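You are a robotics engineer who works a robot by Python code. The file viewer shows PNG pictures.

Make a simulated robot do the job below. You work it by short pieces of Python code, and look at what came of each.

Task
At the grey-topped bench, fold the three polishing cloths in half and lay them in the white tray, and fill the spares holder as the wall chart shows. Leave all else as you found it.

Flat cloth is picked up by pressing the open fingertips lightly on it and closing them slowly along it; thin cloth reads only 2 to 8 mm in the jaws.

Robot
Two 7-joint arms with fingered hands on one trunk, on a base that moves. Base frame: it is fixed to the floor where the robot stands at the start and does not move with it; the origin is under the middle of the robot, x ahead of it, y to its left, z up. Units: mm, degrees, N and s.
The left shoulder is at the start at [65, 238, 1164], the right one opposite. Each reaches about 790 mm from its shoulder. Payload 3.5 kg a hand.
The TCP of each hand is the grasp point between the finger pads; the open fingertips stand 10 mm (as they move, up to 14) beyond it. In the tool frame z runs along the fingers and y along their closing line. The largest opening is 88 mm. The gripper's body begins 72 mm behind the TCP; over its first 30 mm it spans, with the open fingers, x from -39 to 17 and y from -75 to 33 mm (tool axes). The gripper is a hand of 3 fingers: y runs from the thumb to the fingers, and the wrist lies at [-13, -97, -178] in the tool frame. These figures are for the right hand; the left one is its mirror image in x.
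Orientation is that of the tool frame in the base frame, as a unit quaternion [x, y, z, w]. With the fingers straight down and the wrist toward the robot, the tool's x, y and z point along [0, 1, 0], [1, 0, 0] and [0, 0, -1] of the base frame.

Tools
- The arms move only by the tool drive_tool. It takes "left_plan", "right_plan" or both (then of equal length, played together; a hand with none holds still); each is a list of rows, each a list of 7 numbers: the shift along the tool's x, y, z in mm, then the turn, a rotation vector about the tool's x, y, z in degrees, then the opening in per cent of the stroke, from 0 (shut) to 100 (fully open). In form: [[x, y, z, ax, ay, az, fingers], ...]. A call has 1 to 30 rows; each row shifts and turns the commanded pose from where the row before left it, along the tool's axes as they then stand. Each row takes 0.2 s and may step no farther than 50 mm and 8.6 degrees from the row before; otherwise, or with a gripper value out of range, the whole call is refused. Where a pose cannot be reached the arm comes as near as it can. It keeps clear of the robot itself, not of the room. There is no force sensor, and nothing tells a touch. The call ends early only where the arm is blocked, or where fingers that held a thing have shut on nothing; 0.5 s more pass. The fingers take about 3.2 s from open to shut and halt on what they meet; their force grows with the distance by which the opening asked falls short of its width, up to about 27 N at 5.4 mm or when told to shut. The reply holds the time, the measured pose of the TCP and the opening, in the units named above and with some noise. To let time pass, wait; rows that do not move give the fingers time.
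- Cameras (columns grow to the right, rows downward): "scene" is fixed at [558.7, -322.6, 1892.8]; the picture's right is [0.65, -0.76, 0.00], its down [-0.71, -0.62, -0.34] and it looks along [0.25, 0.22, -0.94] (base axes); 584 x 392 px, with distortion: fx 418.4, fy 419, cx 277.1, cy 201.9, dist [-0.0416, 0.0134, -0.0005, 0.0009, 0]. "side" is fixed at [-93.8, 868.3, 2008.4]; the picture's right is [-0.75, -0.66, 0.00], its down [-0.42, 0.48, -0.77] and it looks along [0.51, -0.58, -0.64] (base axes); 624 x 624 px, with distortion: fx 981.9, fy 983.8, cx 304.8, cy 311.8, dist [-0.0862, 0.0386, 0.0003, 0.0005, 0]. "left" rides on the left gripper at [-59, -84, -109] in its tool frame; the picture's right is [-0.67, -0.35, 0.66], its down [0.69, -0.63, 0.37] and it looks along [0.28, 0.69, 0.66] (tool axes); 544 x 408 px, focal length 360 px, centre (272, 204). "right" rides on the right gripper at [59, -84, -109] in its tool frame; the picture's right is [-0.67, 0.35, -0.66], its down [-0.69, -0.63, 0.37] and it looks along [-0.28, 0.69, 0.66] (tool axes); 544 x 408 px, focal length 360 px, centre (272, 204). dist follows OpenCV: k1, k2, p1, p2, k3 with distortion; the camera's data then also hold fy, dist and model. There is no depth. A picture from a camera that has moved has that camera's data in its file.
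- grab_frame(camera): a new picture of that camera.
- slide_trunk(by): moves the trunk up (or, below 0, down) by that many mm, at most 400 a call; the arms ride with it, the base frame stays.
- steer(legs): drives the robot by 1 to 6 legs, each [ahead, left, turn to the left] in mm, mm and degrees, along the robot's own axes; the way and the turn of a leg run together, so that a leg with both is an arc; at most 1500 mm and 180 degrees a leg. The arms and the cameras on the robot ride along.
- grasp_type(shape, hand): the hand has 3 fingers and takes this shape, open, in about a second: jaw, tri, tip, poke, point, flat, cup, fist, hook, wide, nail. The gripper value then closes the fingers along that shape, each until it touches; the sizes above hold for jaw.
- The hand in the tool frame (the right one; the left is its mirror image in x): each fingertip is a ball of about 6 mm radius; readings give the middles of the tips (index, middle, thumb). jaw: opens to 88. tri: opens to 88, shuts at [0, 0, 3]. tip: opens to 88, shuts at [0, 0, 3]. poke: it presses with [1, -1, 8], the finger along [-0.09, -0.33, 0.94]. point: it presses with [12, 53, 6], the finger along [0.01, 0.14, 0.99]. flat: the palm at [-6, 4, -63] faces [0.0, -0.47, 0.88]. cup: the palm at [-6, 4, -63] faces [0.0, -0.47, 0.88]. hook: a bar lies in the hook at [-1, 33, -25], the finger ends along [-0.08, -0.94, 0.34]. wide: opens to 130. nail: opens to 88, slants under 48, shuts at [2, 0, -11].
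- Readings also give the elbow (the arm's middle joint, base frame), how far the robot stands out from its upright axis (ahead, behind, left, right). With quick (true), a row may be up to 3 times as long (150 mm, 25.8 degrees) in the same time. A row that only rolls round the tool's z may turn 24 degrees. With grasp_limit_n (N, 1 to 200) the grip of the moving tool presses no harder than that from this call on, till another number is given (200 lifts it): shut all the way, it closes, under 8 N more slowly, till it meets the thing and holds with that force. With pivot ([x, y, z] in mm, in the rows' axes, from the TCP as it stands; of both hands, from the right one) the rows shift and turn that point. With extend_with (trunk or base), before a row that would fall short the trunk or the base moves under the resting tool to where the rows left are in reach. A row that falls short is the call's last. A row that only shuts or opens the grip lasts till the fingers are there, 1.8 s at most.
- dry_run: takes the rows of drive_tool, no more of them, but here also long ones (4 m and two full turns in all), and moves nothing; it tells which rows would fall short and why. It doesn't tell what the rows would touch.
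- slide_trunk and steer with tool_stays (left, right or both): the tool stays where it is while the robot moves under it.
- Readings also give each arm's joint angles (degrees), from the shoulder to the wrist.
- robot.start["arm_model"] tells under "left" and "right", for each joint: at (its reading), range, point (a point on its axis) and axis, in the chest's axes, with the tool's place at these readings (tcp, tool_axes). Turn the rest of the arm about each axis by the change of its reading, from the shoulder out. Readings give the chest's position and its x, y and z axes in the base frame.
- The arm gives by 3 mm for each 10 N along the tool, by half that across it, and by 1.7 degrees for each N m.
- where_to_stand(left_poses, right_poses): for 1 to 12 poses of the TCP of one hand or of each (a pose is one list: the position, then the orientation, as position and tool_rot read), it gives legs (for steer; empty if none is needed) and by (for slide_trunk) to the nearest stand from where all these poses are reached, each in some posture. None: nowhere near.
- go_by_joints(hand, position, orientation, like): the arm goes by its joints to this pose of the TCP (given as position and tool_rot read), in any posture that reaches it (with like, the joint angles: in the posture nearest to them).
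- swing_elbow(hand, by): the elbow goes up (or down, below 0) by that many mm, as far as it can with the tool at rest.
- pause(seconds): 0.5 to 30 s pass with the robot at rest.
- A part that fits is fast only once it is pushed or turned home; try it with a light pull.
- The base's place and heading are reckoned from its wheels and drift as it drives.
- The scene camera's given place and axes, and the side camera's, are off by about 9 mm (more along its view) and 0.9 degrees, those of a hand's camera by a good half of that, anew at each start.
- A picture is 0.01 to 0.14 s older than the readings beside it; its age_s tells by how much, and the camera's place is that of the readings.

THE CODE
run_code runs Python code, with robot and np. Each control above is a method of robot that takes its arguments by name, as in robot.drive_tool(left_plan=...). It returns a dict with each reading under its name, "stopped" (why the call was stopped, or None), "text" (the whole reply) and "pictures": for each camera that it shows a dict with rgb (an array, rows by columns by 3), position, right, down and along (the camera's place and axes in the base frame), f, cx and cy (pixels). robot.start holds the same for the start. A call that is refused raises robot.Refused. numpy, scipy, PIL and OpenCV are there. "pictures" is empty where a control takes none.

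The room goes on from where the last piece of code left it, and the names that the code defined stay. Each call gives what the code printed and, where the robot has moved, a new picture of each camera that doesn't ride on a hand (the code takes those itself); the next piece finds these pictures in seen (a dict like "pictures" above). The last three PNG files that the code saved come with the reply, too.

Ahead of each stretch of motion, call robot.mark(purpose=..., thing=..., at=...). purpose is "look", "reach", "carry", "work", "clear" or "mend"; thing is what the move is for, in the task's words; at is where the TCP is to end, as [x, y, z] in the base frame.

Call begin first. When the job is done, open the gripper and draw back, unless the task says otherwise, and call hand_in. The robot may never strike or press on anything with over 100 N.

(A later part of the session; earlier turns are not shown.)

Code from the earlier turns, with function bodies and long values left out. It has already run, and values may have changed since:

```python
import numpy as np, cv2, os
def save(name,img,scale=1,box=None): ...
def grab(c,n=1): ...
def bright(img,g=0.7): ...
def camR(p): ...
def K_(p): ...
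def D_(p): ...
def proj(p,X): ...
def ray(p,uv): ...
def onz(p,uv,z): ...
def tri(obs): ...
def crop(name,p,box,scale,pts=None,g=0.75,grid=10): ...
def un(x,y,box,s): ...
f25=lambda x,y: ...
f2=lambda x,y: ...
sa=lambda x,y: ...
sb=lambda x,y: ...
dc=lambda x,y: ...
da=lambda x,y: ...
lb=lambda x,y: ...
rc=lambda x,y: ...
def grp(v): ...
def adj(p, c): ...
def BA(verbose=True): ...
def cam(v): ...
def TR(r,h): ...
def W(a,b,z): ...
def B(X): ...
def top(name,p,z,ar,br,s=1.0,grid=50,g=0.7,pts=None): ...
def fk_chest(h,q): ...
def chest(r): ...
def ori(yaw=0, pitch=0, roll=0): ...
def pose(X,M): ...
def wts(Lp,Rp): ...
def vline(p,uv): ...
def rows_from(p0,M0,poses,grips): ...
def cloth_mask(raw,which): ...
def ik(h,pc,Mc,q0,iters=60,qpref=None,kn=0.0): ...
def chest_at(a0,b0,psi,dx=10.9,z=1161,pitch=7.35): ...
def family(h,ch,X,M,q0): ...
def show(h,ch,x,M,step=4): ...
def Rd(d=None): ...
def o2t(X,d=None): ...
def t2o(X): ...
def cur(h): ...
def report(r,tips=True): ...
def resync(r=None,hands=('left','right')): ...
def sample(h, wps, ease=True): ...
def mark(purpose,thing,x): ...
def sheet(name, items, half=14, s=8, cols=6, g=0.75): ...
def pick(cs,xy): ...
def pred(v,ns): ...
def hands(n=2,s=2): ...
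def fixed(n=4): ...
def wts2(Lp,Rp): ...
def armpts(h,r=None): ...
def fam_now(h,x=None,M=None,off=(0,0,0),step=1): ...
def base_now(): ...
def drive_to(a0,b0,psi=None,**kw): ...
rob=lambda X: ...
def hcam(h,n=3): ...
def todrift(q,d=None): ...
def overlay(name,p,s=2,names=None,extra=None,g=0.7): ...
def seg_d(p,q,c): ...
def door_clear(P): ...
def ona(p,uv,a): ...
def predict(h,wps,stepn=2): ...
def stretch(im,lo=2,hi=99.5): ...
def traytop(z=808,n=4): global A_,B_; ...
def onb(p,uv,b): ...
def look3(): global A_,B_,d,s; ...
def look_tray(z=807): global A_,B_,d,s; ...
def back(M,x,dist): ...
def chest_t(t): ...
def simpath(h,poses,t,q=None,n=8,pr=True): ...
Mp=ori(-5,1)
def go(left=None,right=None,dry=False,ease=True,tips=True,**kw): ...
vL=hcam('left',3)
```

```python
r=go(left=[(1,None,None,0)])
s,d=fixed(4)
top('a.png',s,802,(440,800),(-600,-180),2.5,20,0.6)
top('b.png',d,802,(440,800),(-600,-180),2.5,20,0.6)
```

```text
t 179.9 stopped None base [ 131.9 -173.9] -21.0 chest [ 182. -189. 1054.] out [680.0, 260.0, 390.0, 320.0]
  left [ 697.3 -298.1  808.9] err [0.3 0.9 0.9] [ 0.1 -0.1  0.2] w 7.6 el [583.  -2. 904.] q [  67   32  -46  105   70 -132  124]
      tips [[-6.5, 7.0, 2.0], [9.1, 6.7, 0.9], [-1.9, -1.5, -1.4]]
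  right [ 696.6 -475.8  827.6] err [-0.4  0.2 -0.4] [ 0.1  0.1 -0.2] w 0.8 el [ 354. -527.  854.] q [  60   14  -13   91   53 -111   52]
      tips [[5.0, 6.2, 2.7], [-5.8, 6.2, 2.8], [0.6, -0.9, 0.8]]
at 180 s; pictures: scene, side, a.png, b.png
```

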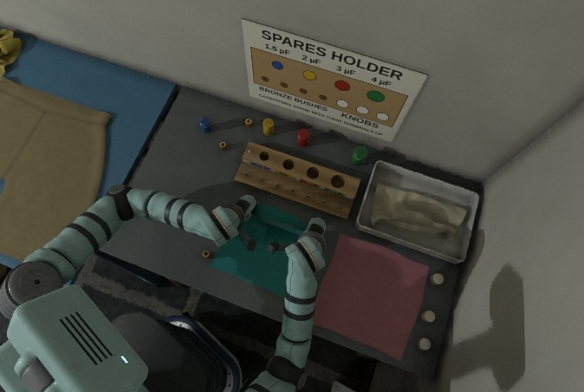

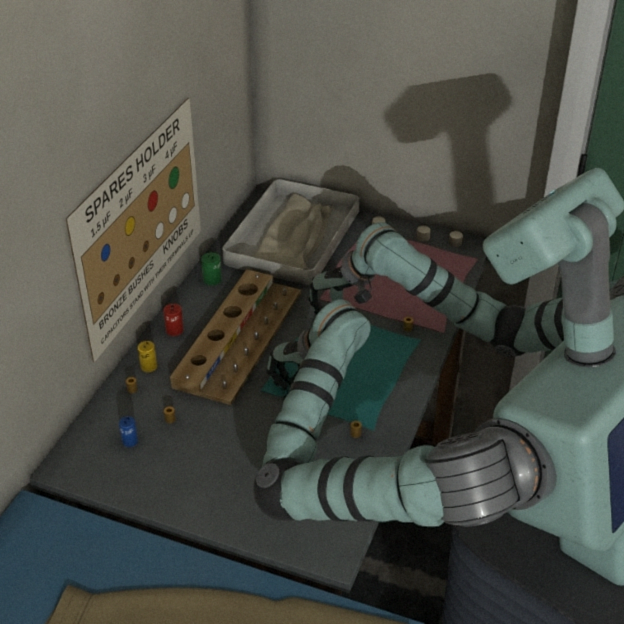

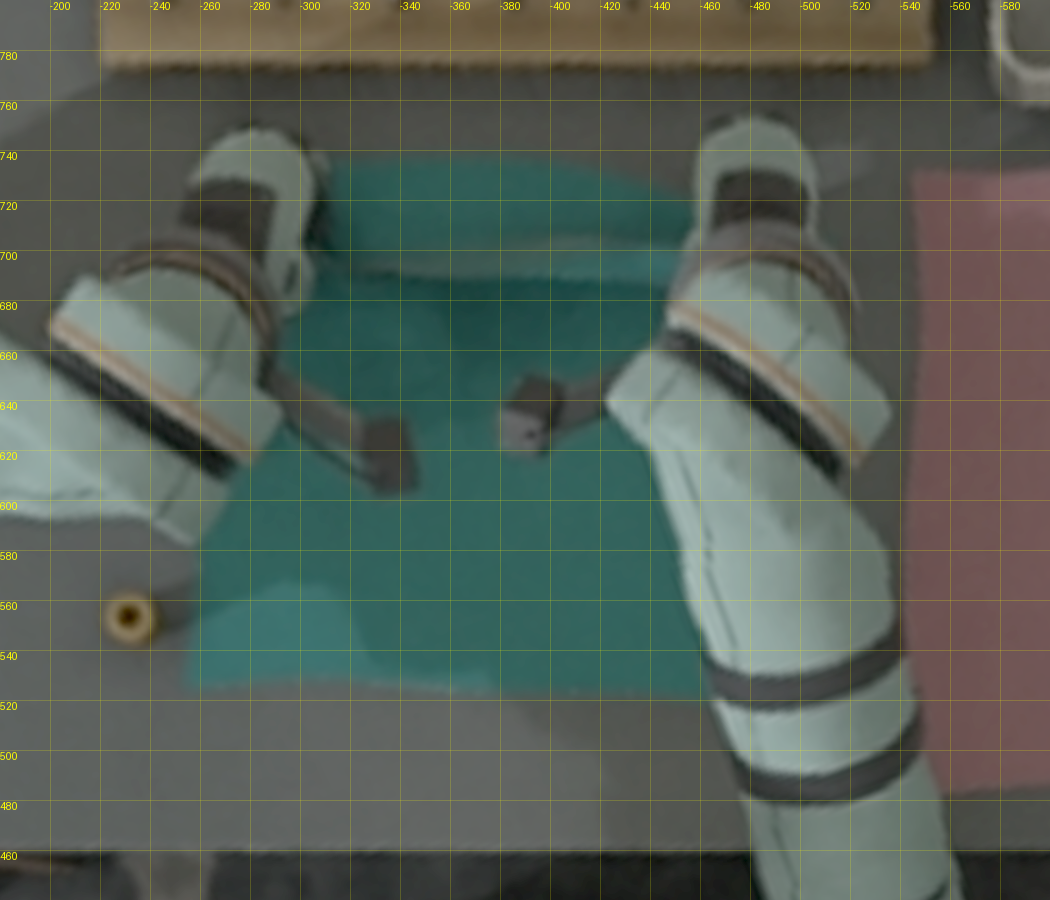

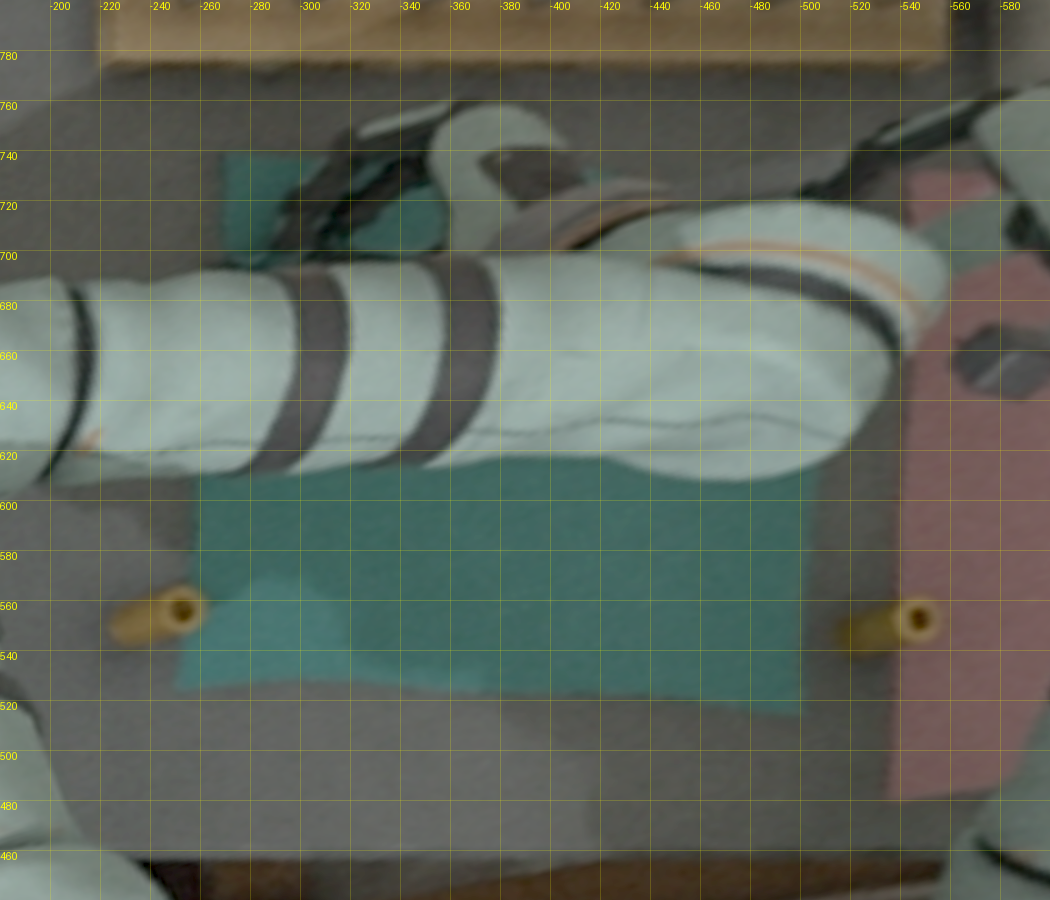

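```python
mark('mend','teal polishing cloth',(636,-387,823))
r=go(left=[(3,(697,-298,809.5),Mp,0)],right=[(3,(703,-476,809.5),Mp,0)],tips=False)
r=go(left=[(1,None,None,48)],right=[(1,None,None,48)])
M0=ori(-5,0)
r=go(left=[(2,(695,-298,822),Mp,56),(7,(640,-290,824),M0,70)],right=[(2,(701,-476,822),Mp,56),(7,(636,-470,824),M0,70)])
s,d=fixed(4)
top('c.png',s,802,(440,800),(-600,-180),2.5,20,0.6)
top('d.png',d,802,(440,800),(-600,-180),2.5,20,0.6)
vL=hcam('left',2); vR=hcam('right',2)
from PIL import Image
Image.fromarray(np.hstack([stretch(vL['rgb']),stretch(vR['rgb'])]).astype(np.uint8)).save('e.png')
```

```text
t 181.0 stopped None base [ 131.9 -174. ] -21.0 chest [ 180. -189. 1054.] out [680.0, 260.0, 390.0, 320.0]
  left [ 695.8 -297.9  809.5] err [-1.2  0.1  0. ] [0.  0.  0.2] w 5.7 el [583.  -2. 904.] q [  67   32  -46  105   71 -132  124]
  right [ 702.3 -475.   811.6] err [-0.7  1.   2.1] [ 0.1 -0.1 -0.2] w 1.0 el [ 352. -527.  851.] q [  59   14  -14   89   50 -106   50]
t 184.1 stopped None base [ 132. -174.] -21.0 chest [ 181. -189. 1054.] out [700.0, 260.0, 390.0, 320.0]
  left [ 696.7 -298.1  810.4] err [-0.3 -0.1  0.9] [0.1 0.1 0.2] w 52.4 el [583.  -2. 904.] q [  67   32  -45  105   71 -132  124]
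      tips [[-4.7, 26.6, 2.4], [9.0, 33.2, 3.4], [0.1, -33.7, 2.2]]
  right [ 701.9 -476.1  810.6] err [-1.1 -0.1  1.1] [ 0.   0.4 -0.2] w 40.0 el [ 352. -527.  852.] q [  59   14  -14   88   51 -106   50]
      tips [[5.6, 27.0, 2.9], [-9.5, 27.0, 3.2], [-0.5, -25.3, 2.2]]
t 186.1 stopped None base [ 131.9 -173.9] -21.0 chest [ 181. -190. 1054.] out [640.0, 260.0, 390.0, 320.0]
  left [ 640.1 -289.5  823.8] err [ 0.1  0.5 -0.2] [0.  0.  0.1] w 60.9 el [591.   2. 918.] q [  69   34  -51  116   88 -147  146]
      tips [[-5.1, 37.6, 3.1], [8.9, 37.7, 2.3], [-0.4, -36.3, 2.1]]
  right [ 635.7 -469.8  823.2] err [-0.3  0.2 -0.8] [ 0.1 -0.2 -0.2] w 61.7 el [ 319. -522.  820.] q [  51   13  -12  107   58 -123   58]
      tips [[4.5, 36.3, 2.9], [-9.0, 36.6, 4.4], [0.0, -37.4, 3.3]]
at 186 s; pictures: scene, side, c.png, d.png, e.png
```

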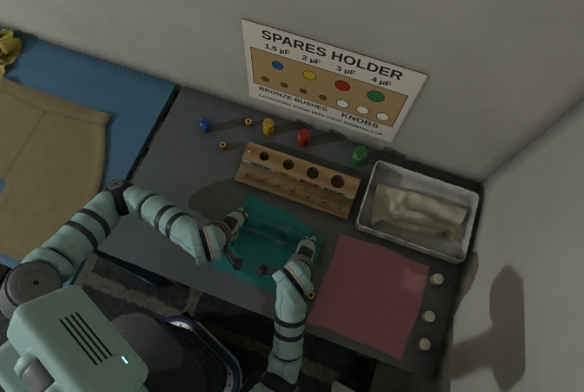

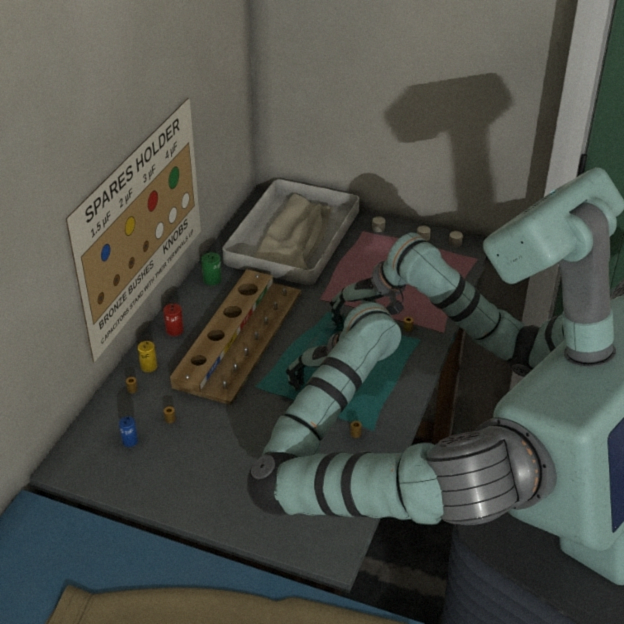

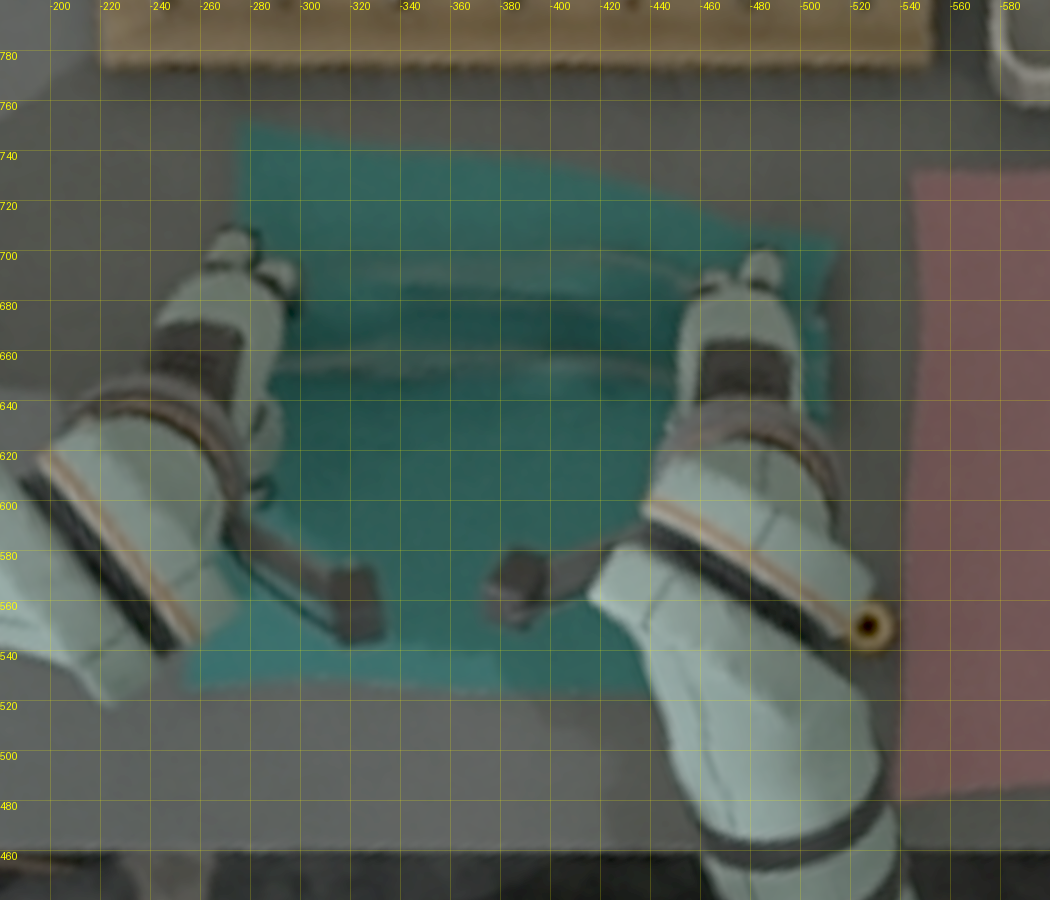

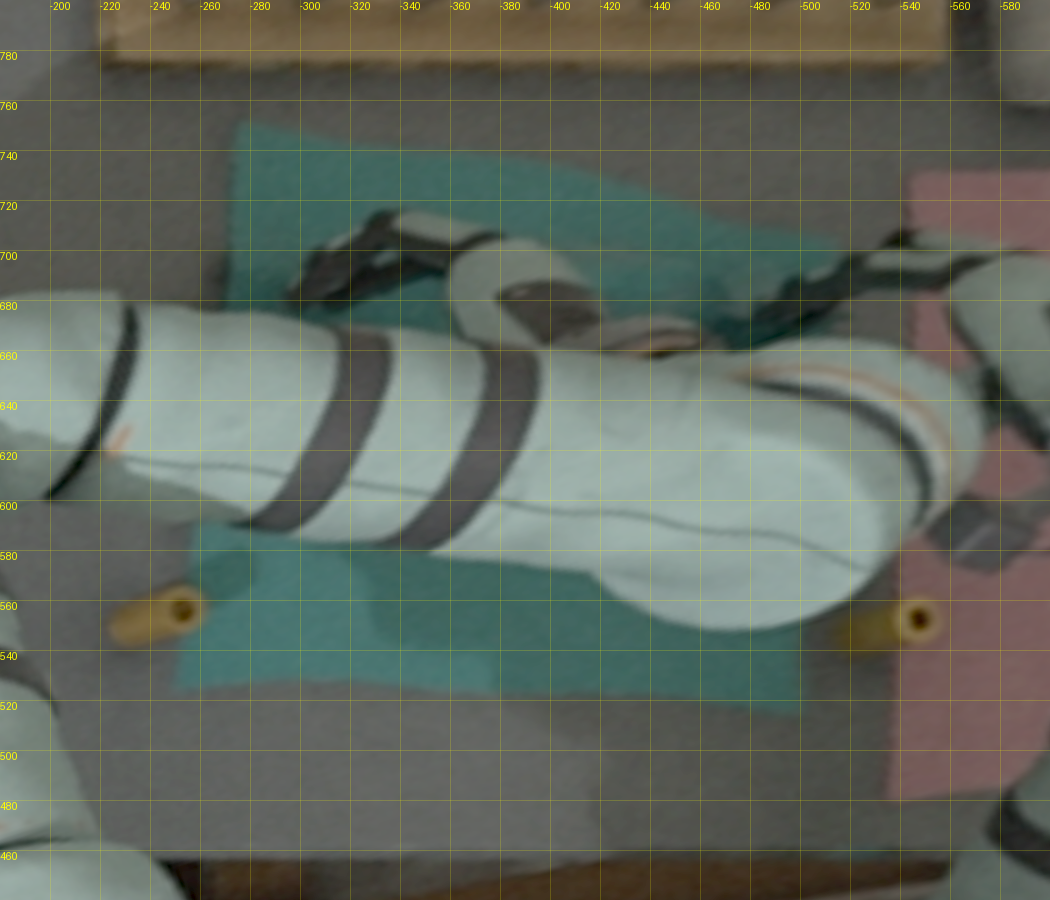

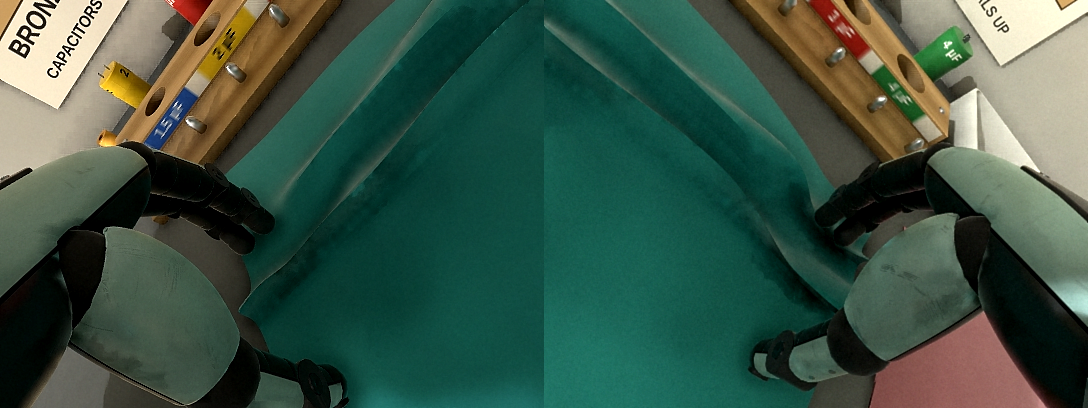

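```python
vL=hcam('left',4); vR=hcam('right',4)
def big(name,v,s=2,g=0.55):
    im=(255*(np.asarray(v['rgb'],float)/255)**g).clip(0,255).astype(np.uint8)
    Image.fromarray(im).resize((im.shape[1]*s,im.shape[0]*s),Image.BICUBIC).save(name)
big('a.png',vL); big('b.png',vR)
top('c.png',s,815,(560,780),(-540,-240),4,10,0.5)
```

```text
at 186 s; pictures: a.png, b.png, c.png
```

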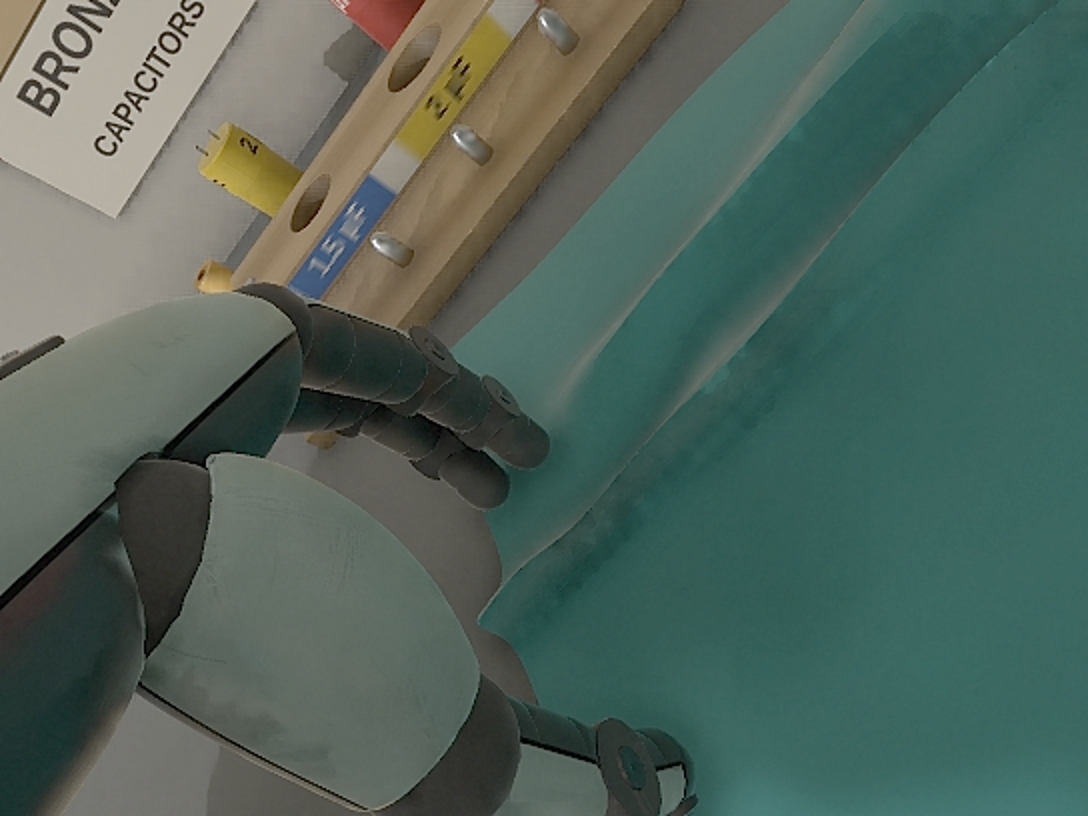

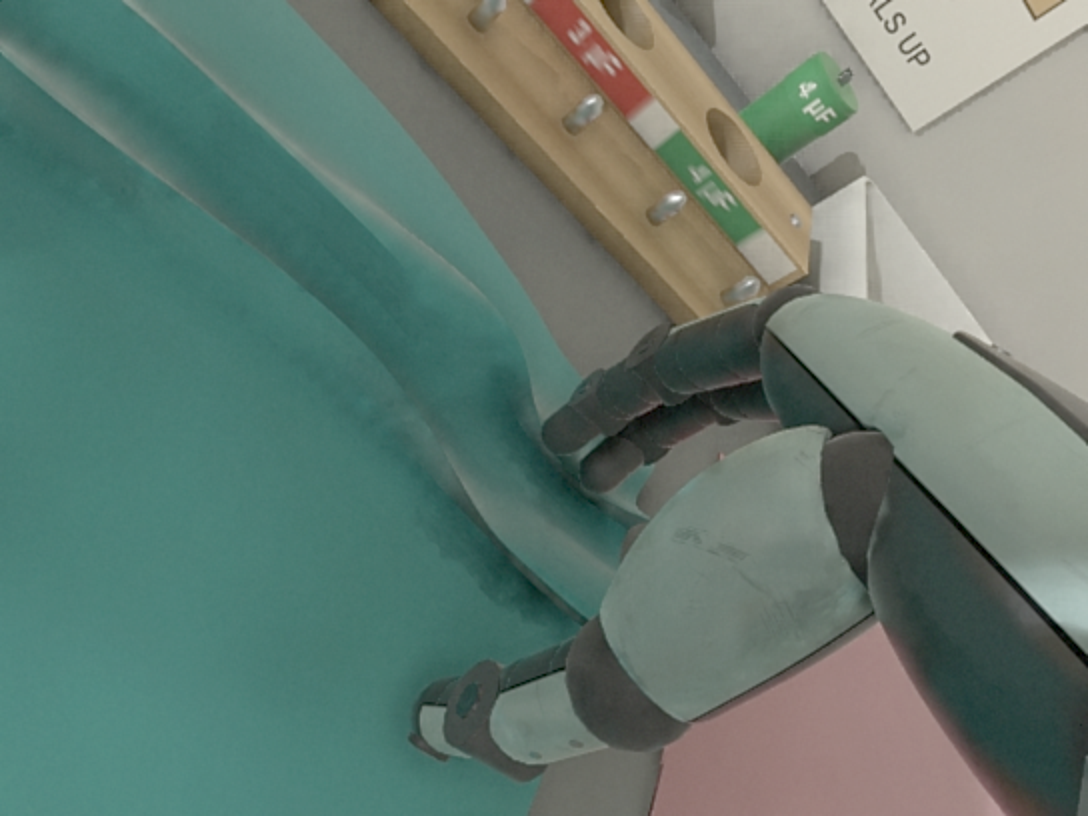

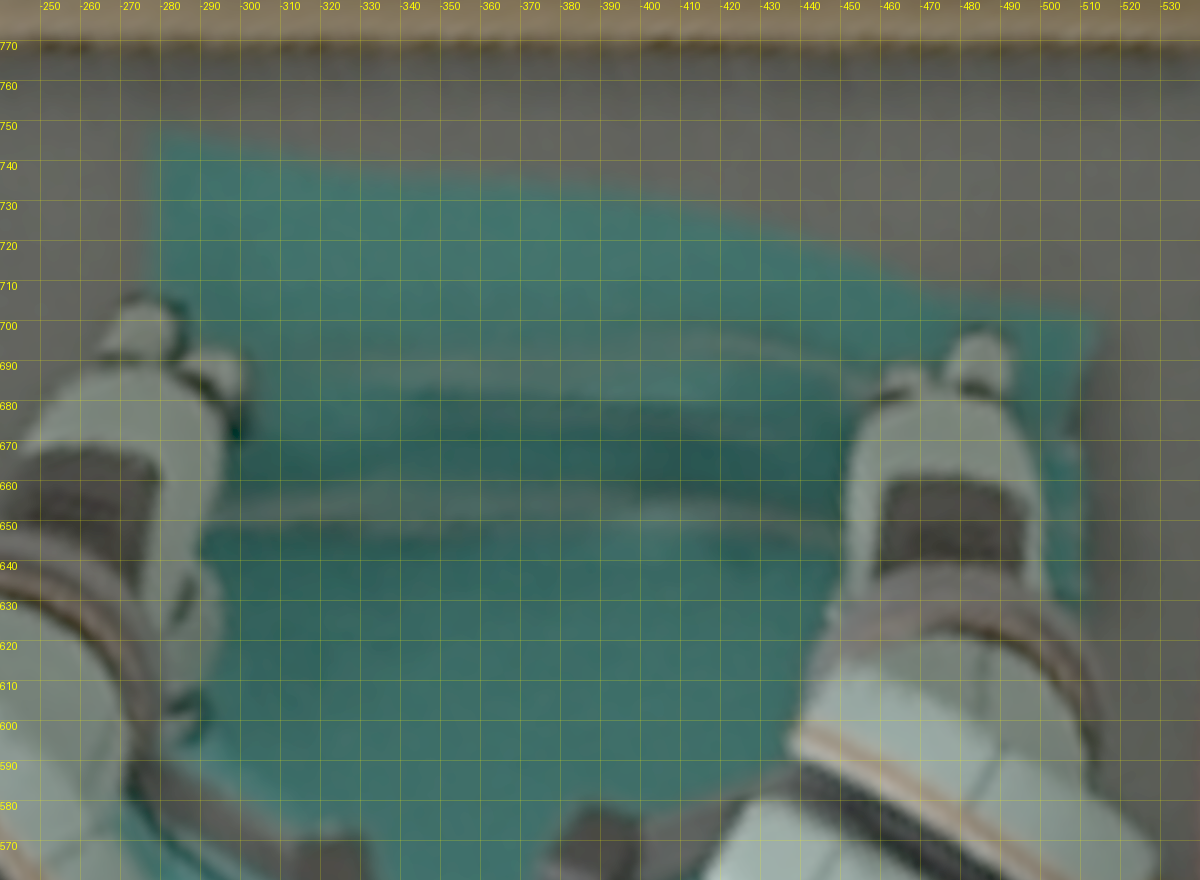

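```python
print('R crest1')
for p in [(130,160),(260,250),(370,345),(430,430),(450,460),(500,540),(585,625)]:
    print(p,[np.round(B(onz(vR,f2(*p),z)),0).tolist() for z in (812,820,828)])
print('R crest2')
for p in [(330,185),(480,290),(530,380),(545,450),(600,505),(650,520)]:
    print(p,[np.round(B(onz(vR,f2(*p),z)),0).tolist() for z in (812,820,828)])
print('R foot', [np.round(B(onz(vR,f2(*p),802)),0).tolist() for p in [(420,520),(470,580),(540,625)]])
print('L crest1')
for p in [(480,620),(510,578),(575,525),(640,450),(720,370),(850,215),(1000,50)]:
    print(p,[np.round(B(onz(vL,f2(*p),z)),0).tolist() for z in (812,820,828)])
print('L edge', [np.round(B(onz(vL,f2(*p),802)),0).tolist() for p in [(537,700),(520,655),(500,580),(488,515)]])
```

```text
R crest1
(130, 160) [[654.0, -362.0, 812.0], [647.0, -365.0, 820.0], [641.0, -367.0, 828.0]]
(260, 250) [[657.0, -390.0, 812.0], [650.0, -390.0, 820.0], [644.0, -391.0, 828.0]]
(370, 345) [[657.0, -419.0, 812.0], [650.0, -418.0, 820.0], [643.0, -416.0, 828.0]]
(430, 430) [[649.0, -440.0, 812.0], [643.0, -438.0, 820.0], [637.0, -435.0, 828.0]]
(450, 460) [[646.0, -448.0, 812.0], [640.0, -445.0, 820.0], [634.0, -442.0, 828.0]]
(500, 540) [[637.0, -467.0, 812.0], [632.0, -463.0, 820.0], [626.0, -458.0, 828.0]]
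(585, 625) [[633.0, -497.0, 812.0], [628.0, -490.0, 820.0], [623.0, -484.0, 828.0]]
R crest2
(330, 185) [[686.0, -390.0, 812.0], [677.0, -391.0, 820.0], [669.0, -391.0, 828.0]]
(480, 290) [[695.0, -434.0, 812.0], [686.0, -431.0, 820.0], [677.0, -429.0, 828.0]]
(530, 380) [[682.0, -457.0, 812.0], [674.0, -454.0, 820.0], [666.0, -450.0, 828.0]]
(545, 450) [[667.0, -469.0, 812.0], [660.0, -465.0, 820.0], [652.0, -460.0, 828.0]]
(600, 505) [[665.0, -491.0, 812.0], [658.0, -485.0, 820.0], [651.0, -479.0, 828.0]]
(650, 520) [[673.0, -508.0, 812.0], [665.0, -502.0, 820.0], [657.0, -495.0, 828.0]]
R foot [[635.0, -452.0, 802.0], [630.0, -469.0, 802.0], [632.0, -491.0, 802.0]]
L crest1
(480, 620) [[655.0, -261.0, 812.0], [648.0, -266.0, 820.0], [642.0, -272.0, 828.0]]
(510, 578) [[657.0, -273.0, 812.0], [650.0, -278.0, 820.0], [643.0, -282.0, 828.0]]
(575, 525) [[653.0, -294.0, 812.0], [647.0, -297.0, 820.0], [640.0, -300.0, 828.0]]
(640, 450) [[654.0, -316.0, 812.0], [648.0, -317.0, 820.0], [641.0, -319.0, 828.0]]
(720, 370) [[653.0, -339.0, 812.0], [646.0, -340.0, 820.0], [640.0, -340.0, 828.0]]
(850, 215) [[656.0, -378.0, 812.0], [649.0, -376.0, 820.0], [642.0, -374.0, 828.0]]
(1000, 50) [[656.0, -417.0, 812.0], [649.0, -412.0, 820.0], [643.0, -407.0, 828.0]]
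L edge [[635.0, -259.0, 802.0], [647.0, -260.0, 802.0], [667.0, -264.0, 802.0], [686.0, -270.0, 802.0]]
at 186 s; pictures: none, as the robot has not moved
```

```python
mark('reach','teal polishing cloth',(635,-386,809))
ML=ori(-4,0); MR=ori(-7,0)
r=go(left=[(6,(639.5,-291,824),ML,45),(7,(639.5,-291,822),ML,45),(10,(639.5,-291,809),ML,45)],
     right=[(2,(635,-472,832),MR,58),(6,(630,-480,832),MR,33),(7,(630,-480,829),MR,33),(10,(630,-480,809.5),MR,33)])
vL=hcam('left',2); vR=hcam('right',2); big('a.png',vL); big('b.png',vR)
```

```text
t 188.6 stopped None base [ 132. -174.] -21.0 chest [ 180. -189. 1055.] out [630.0, 260.0, 390.0, 330.0]
  left [ 639.  -290.9  810.6] err [-0.5  0.1  1.6] [-0.2  0.  -0.3] w 40.5 el [591.   4. 921.] q [  70   35  -54  115   84 -142  144]
      tips [[-4.6, 25.9, 2.8], [9.5, 26.9, 2.4], [0.9, -27.9, 3.6]]
  right [ 629.2 -480.1  810.8] err [-0.8 -0.1  1.3] [ 0.2 -0.1  0. ] w 29.0 el [ 307. -528.  814.] q [  48   14  -12  107   56 -121   58]
      tips [[5.7, 20.2, 3.1], [-9.2, 20.7, 3.0], [0.2, -21.0, 2.9]]
at 189 s; pictures: scene, side, a.png, b.png
```

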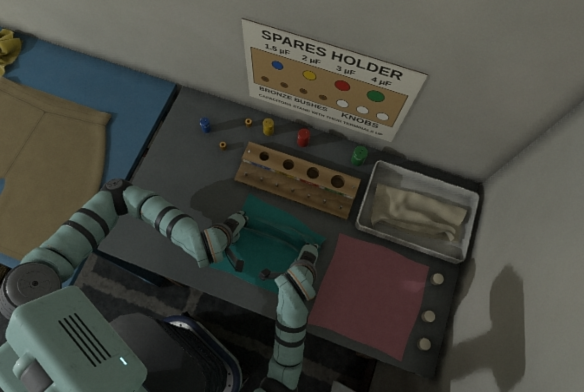

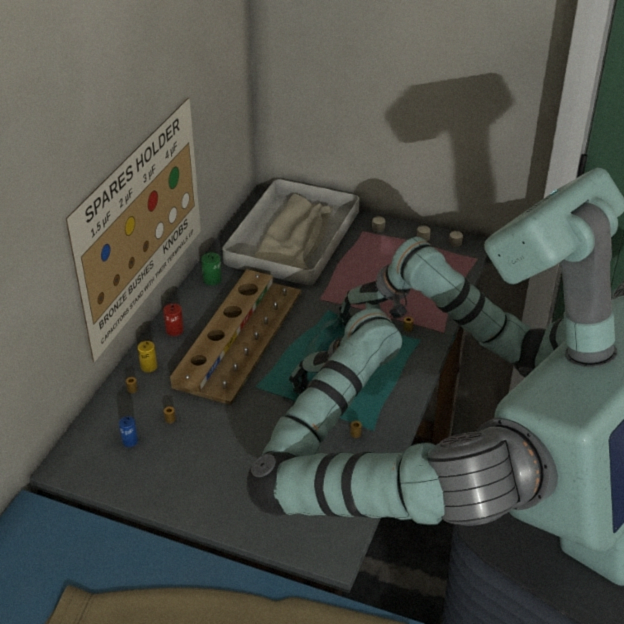

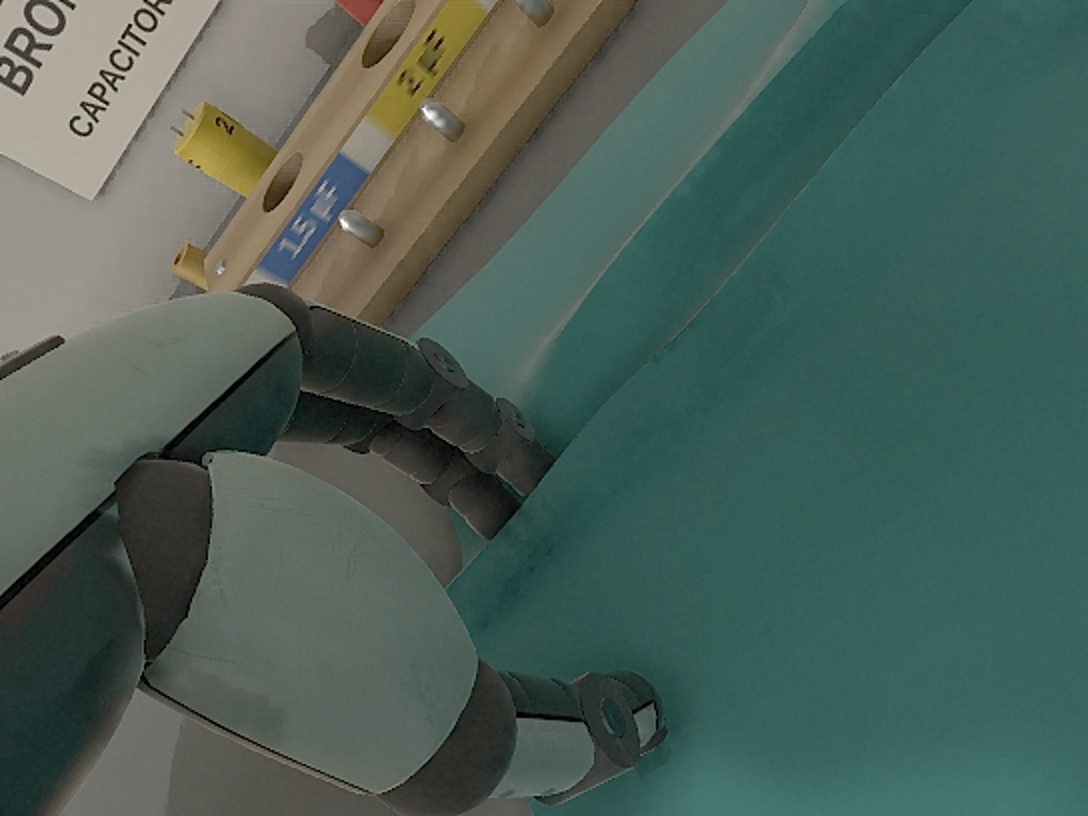

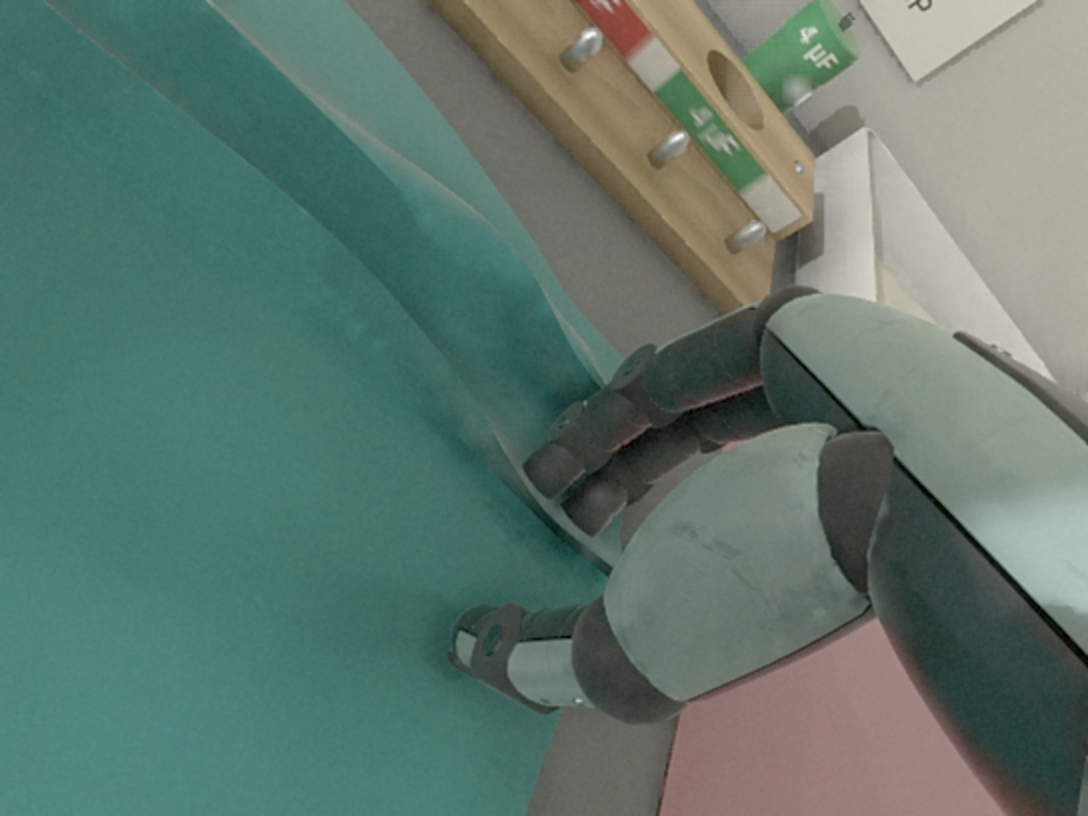

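```python
r=go(left=[(i+1,None,None,g) for i,g in enumerate((39,33,27,0))],right=[(i+1,None,None,g) for i,g in enumerate((33,28,23,0))])
s,d=fixed(4)
top('c.png',s,802,(440,800),(-600,-180),2.5,20,0.6)
top('d.png',d,802,(440,800),(-600,-180),2.5,20,0.6)
vL=hcam('left',2); vR=hcam('right',2)
def both(name,vL,vR,g=0.55,s=1.4):
    im=(255*(np.hstack([vL['rgb'],vR['rgb']]).astype(float)/255)**g).clip(0,255).astype(np.uint8)
    Image.fromarray(im).resize((int(im.shape[1]*s),int(im.shape[0]*s)),Image.BICUBIC).save(name)
both('e.png',vL,vR)
```

```text
t 192.4 stopped None base [ 131.9 -173.9] -21.0 chest [ 181. -189. 1054.] out [620.0, 260.0, 390.0, 330.0]
  left [ 639.4 -290.9  809.3] err [-0.1  0.1  0.3] [-0.1 -0.1  0.1] w 6.7 el [591.   4. 920.] q [  70   35  -54  115   84 -142  145]
      tips [[-7.6, 7.2, 1.6], [8.9, 4.9, 1.5], [-2.1, -0.5, -1.2]]
  right [ 630.5 -480.4  811.2] err [ 0.5 -0.4  1.7] [ 0.1 -0.4  0. ] w 0.0 el [ 307. -528.  814.] q [  49   14  -12  108   56 -121   58]
      tips [[6.0, 10.2, 4.7], [-7.9, 8.9, 2.6], [0.8, 0.1, 1.8]]
at 193 s; pictures: scene, side, c.png, d.png, e.png
```

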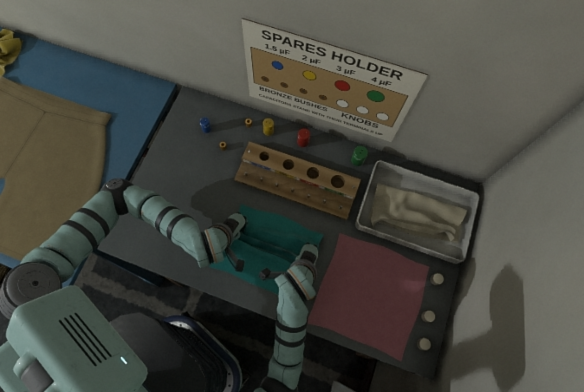

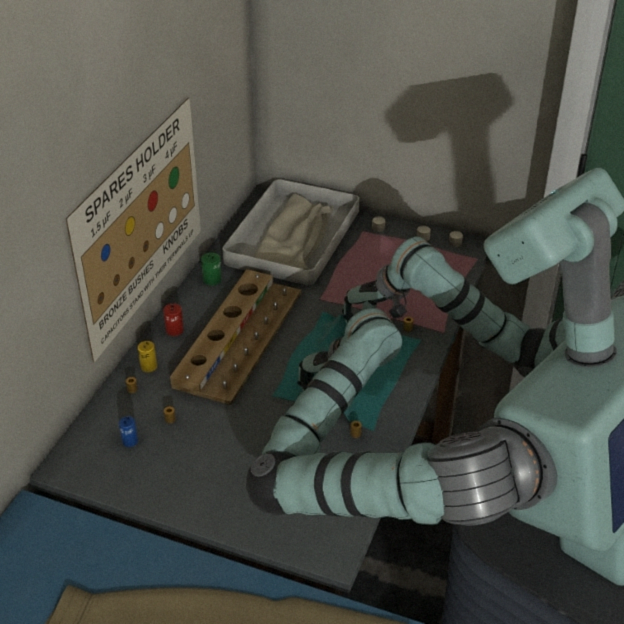

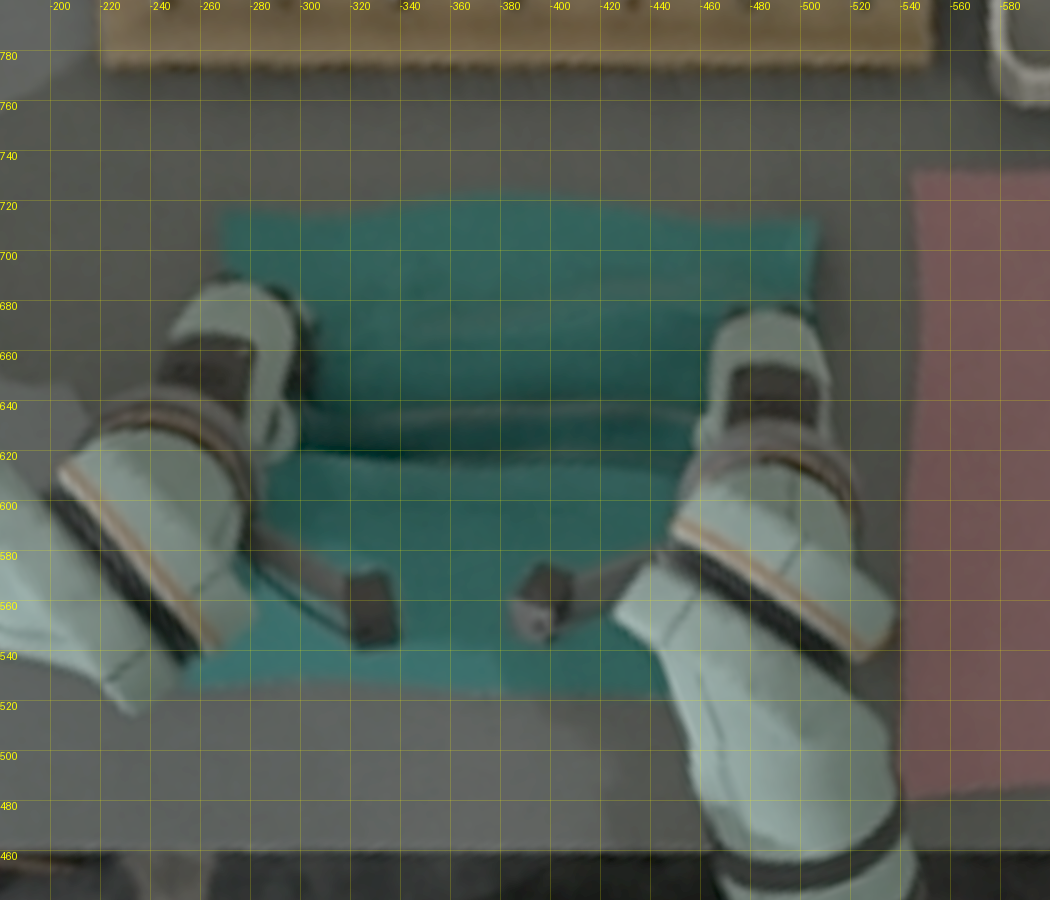

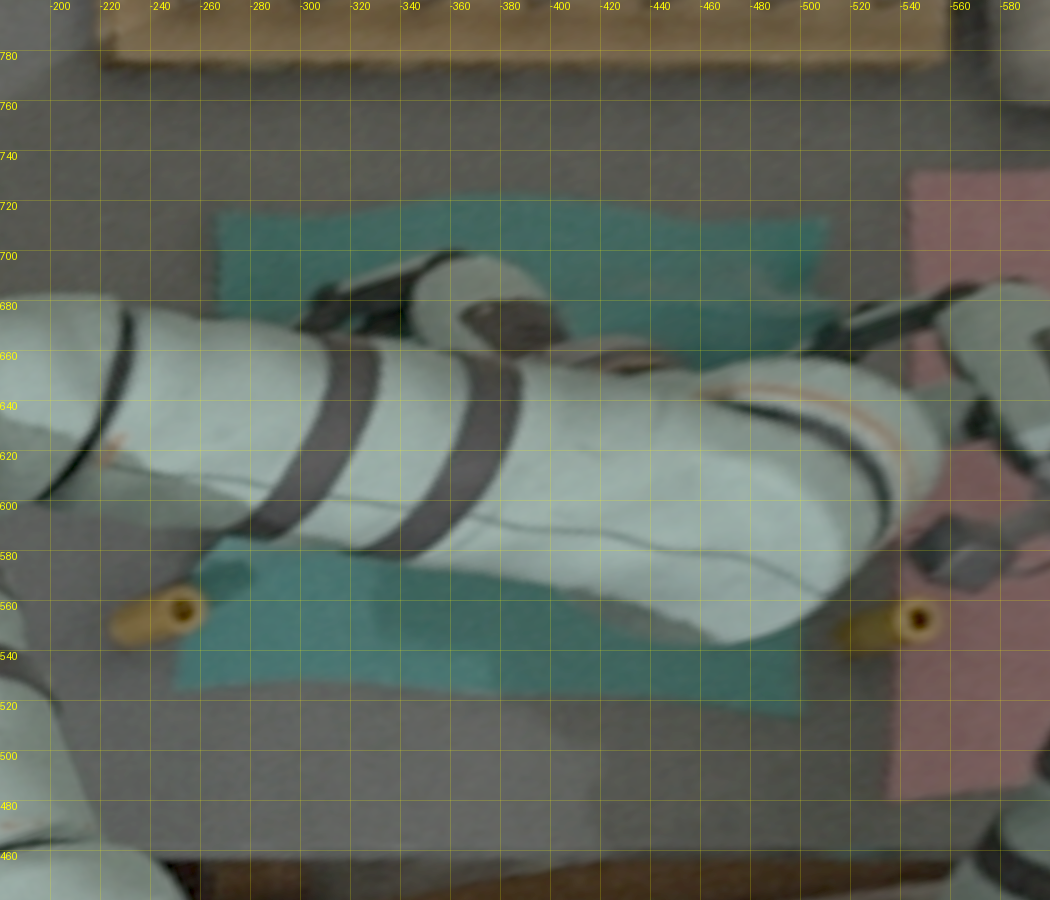

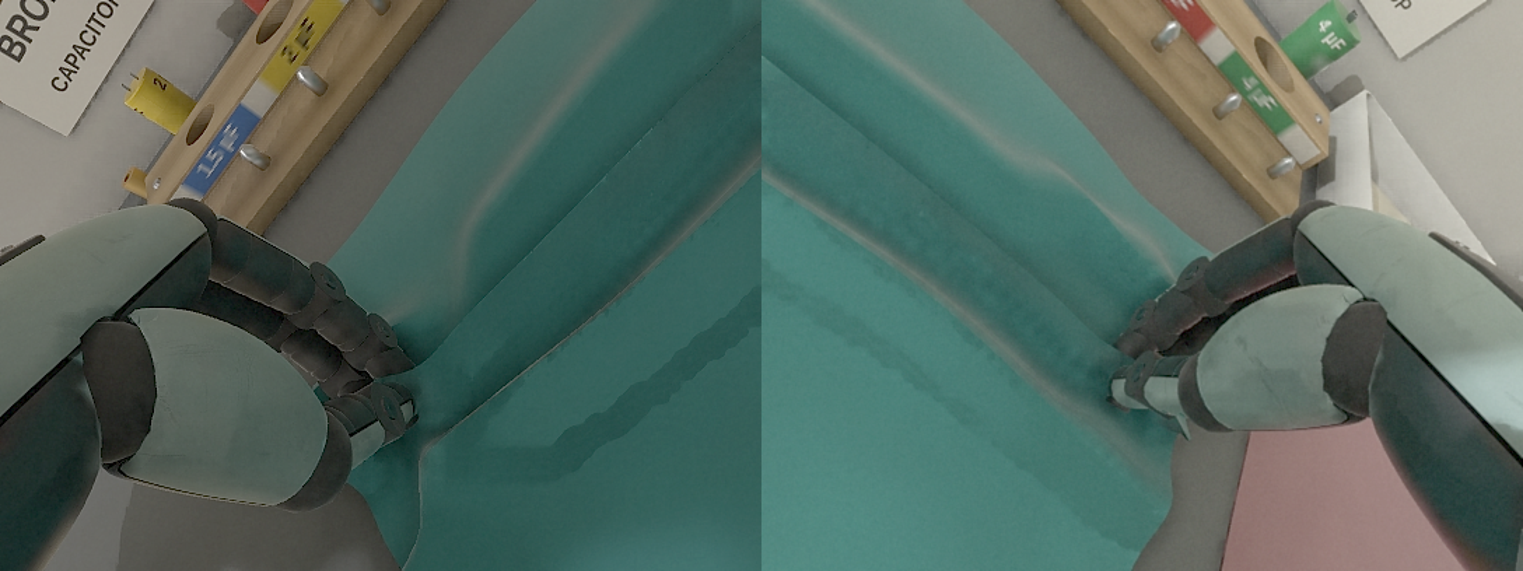

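```python
mark('work','teal polishing cloth',(632,-386,850))
r=go(left=[(5,(634,-290,850),ML,0)],right=[(5,(628,-481,850),MR,0)])
s,d=fixed(4)
top('c.png',s,802,(440,800),(-600,-180),2.5,20,0.6)
top('d.png',d,802,(440,800),(-600,-180),2.5,20,0.6)
vL=hcam('left',2); vR=hcam('right',2)
both('e.png',vL,vR)
```

```text
t 194.7 stopped None base [ 131.9 -173.9] -21.0 chest [ 182. -190. 1054.] out [620.0, 260.0, 400.0, 320.0]
  left [ 633.8 -290.   849.6] err [-0.2 -0.  -0.4] [-0.2  0.   0.1] w 0.7 el [613.   2. 979.] q [  81   40  -59  118   97 -142  153]
      tips [[-4.5, 7.0, 3.1], [11.6, 2.8, 2.7], [-0.2, -0.6, -0.3]]
  right [ 627.9 -480.7  848.6] err [-0.1  0.3 -1.4] [ 0.2 -0.1  0. ] w 0.0 el [ 326. -521.  826.] q [  53   12   -8  109   62 -132   63]
      tips [[6.0, 10.2, 4.7], [-7.9, 7.8, 4.0], [0.8, 0.1, 1.8]]
at 195 s; pictures: scene, side, c.png, d.png, e.png
```

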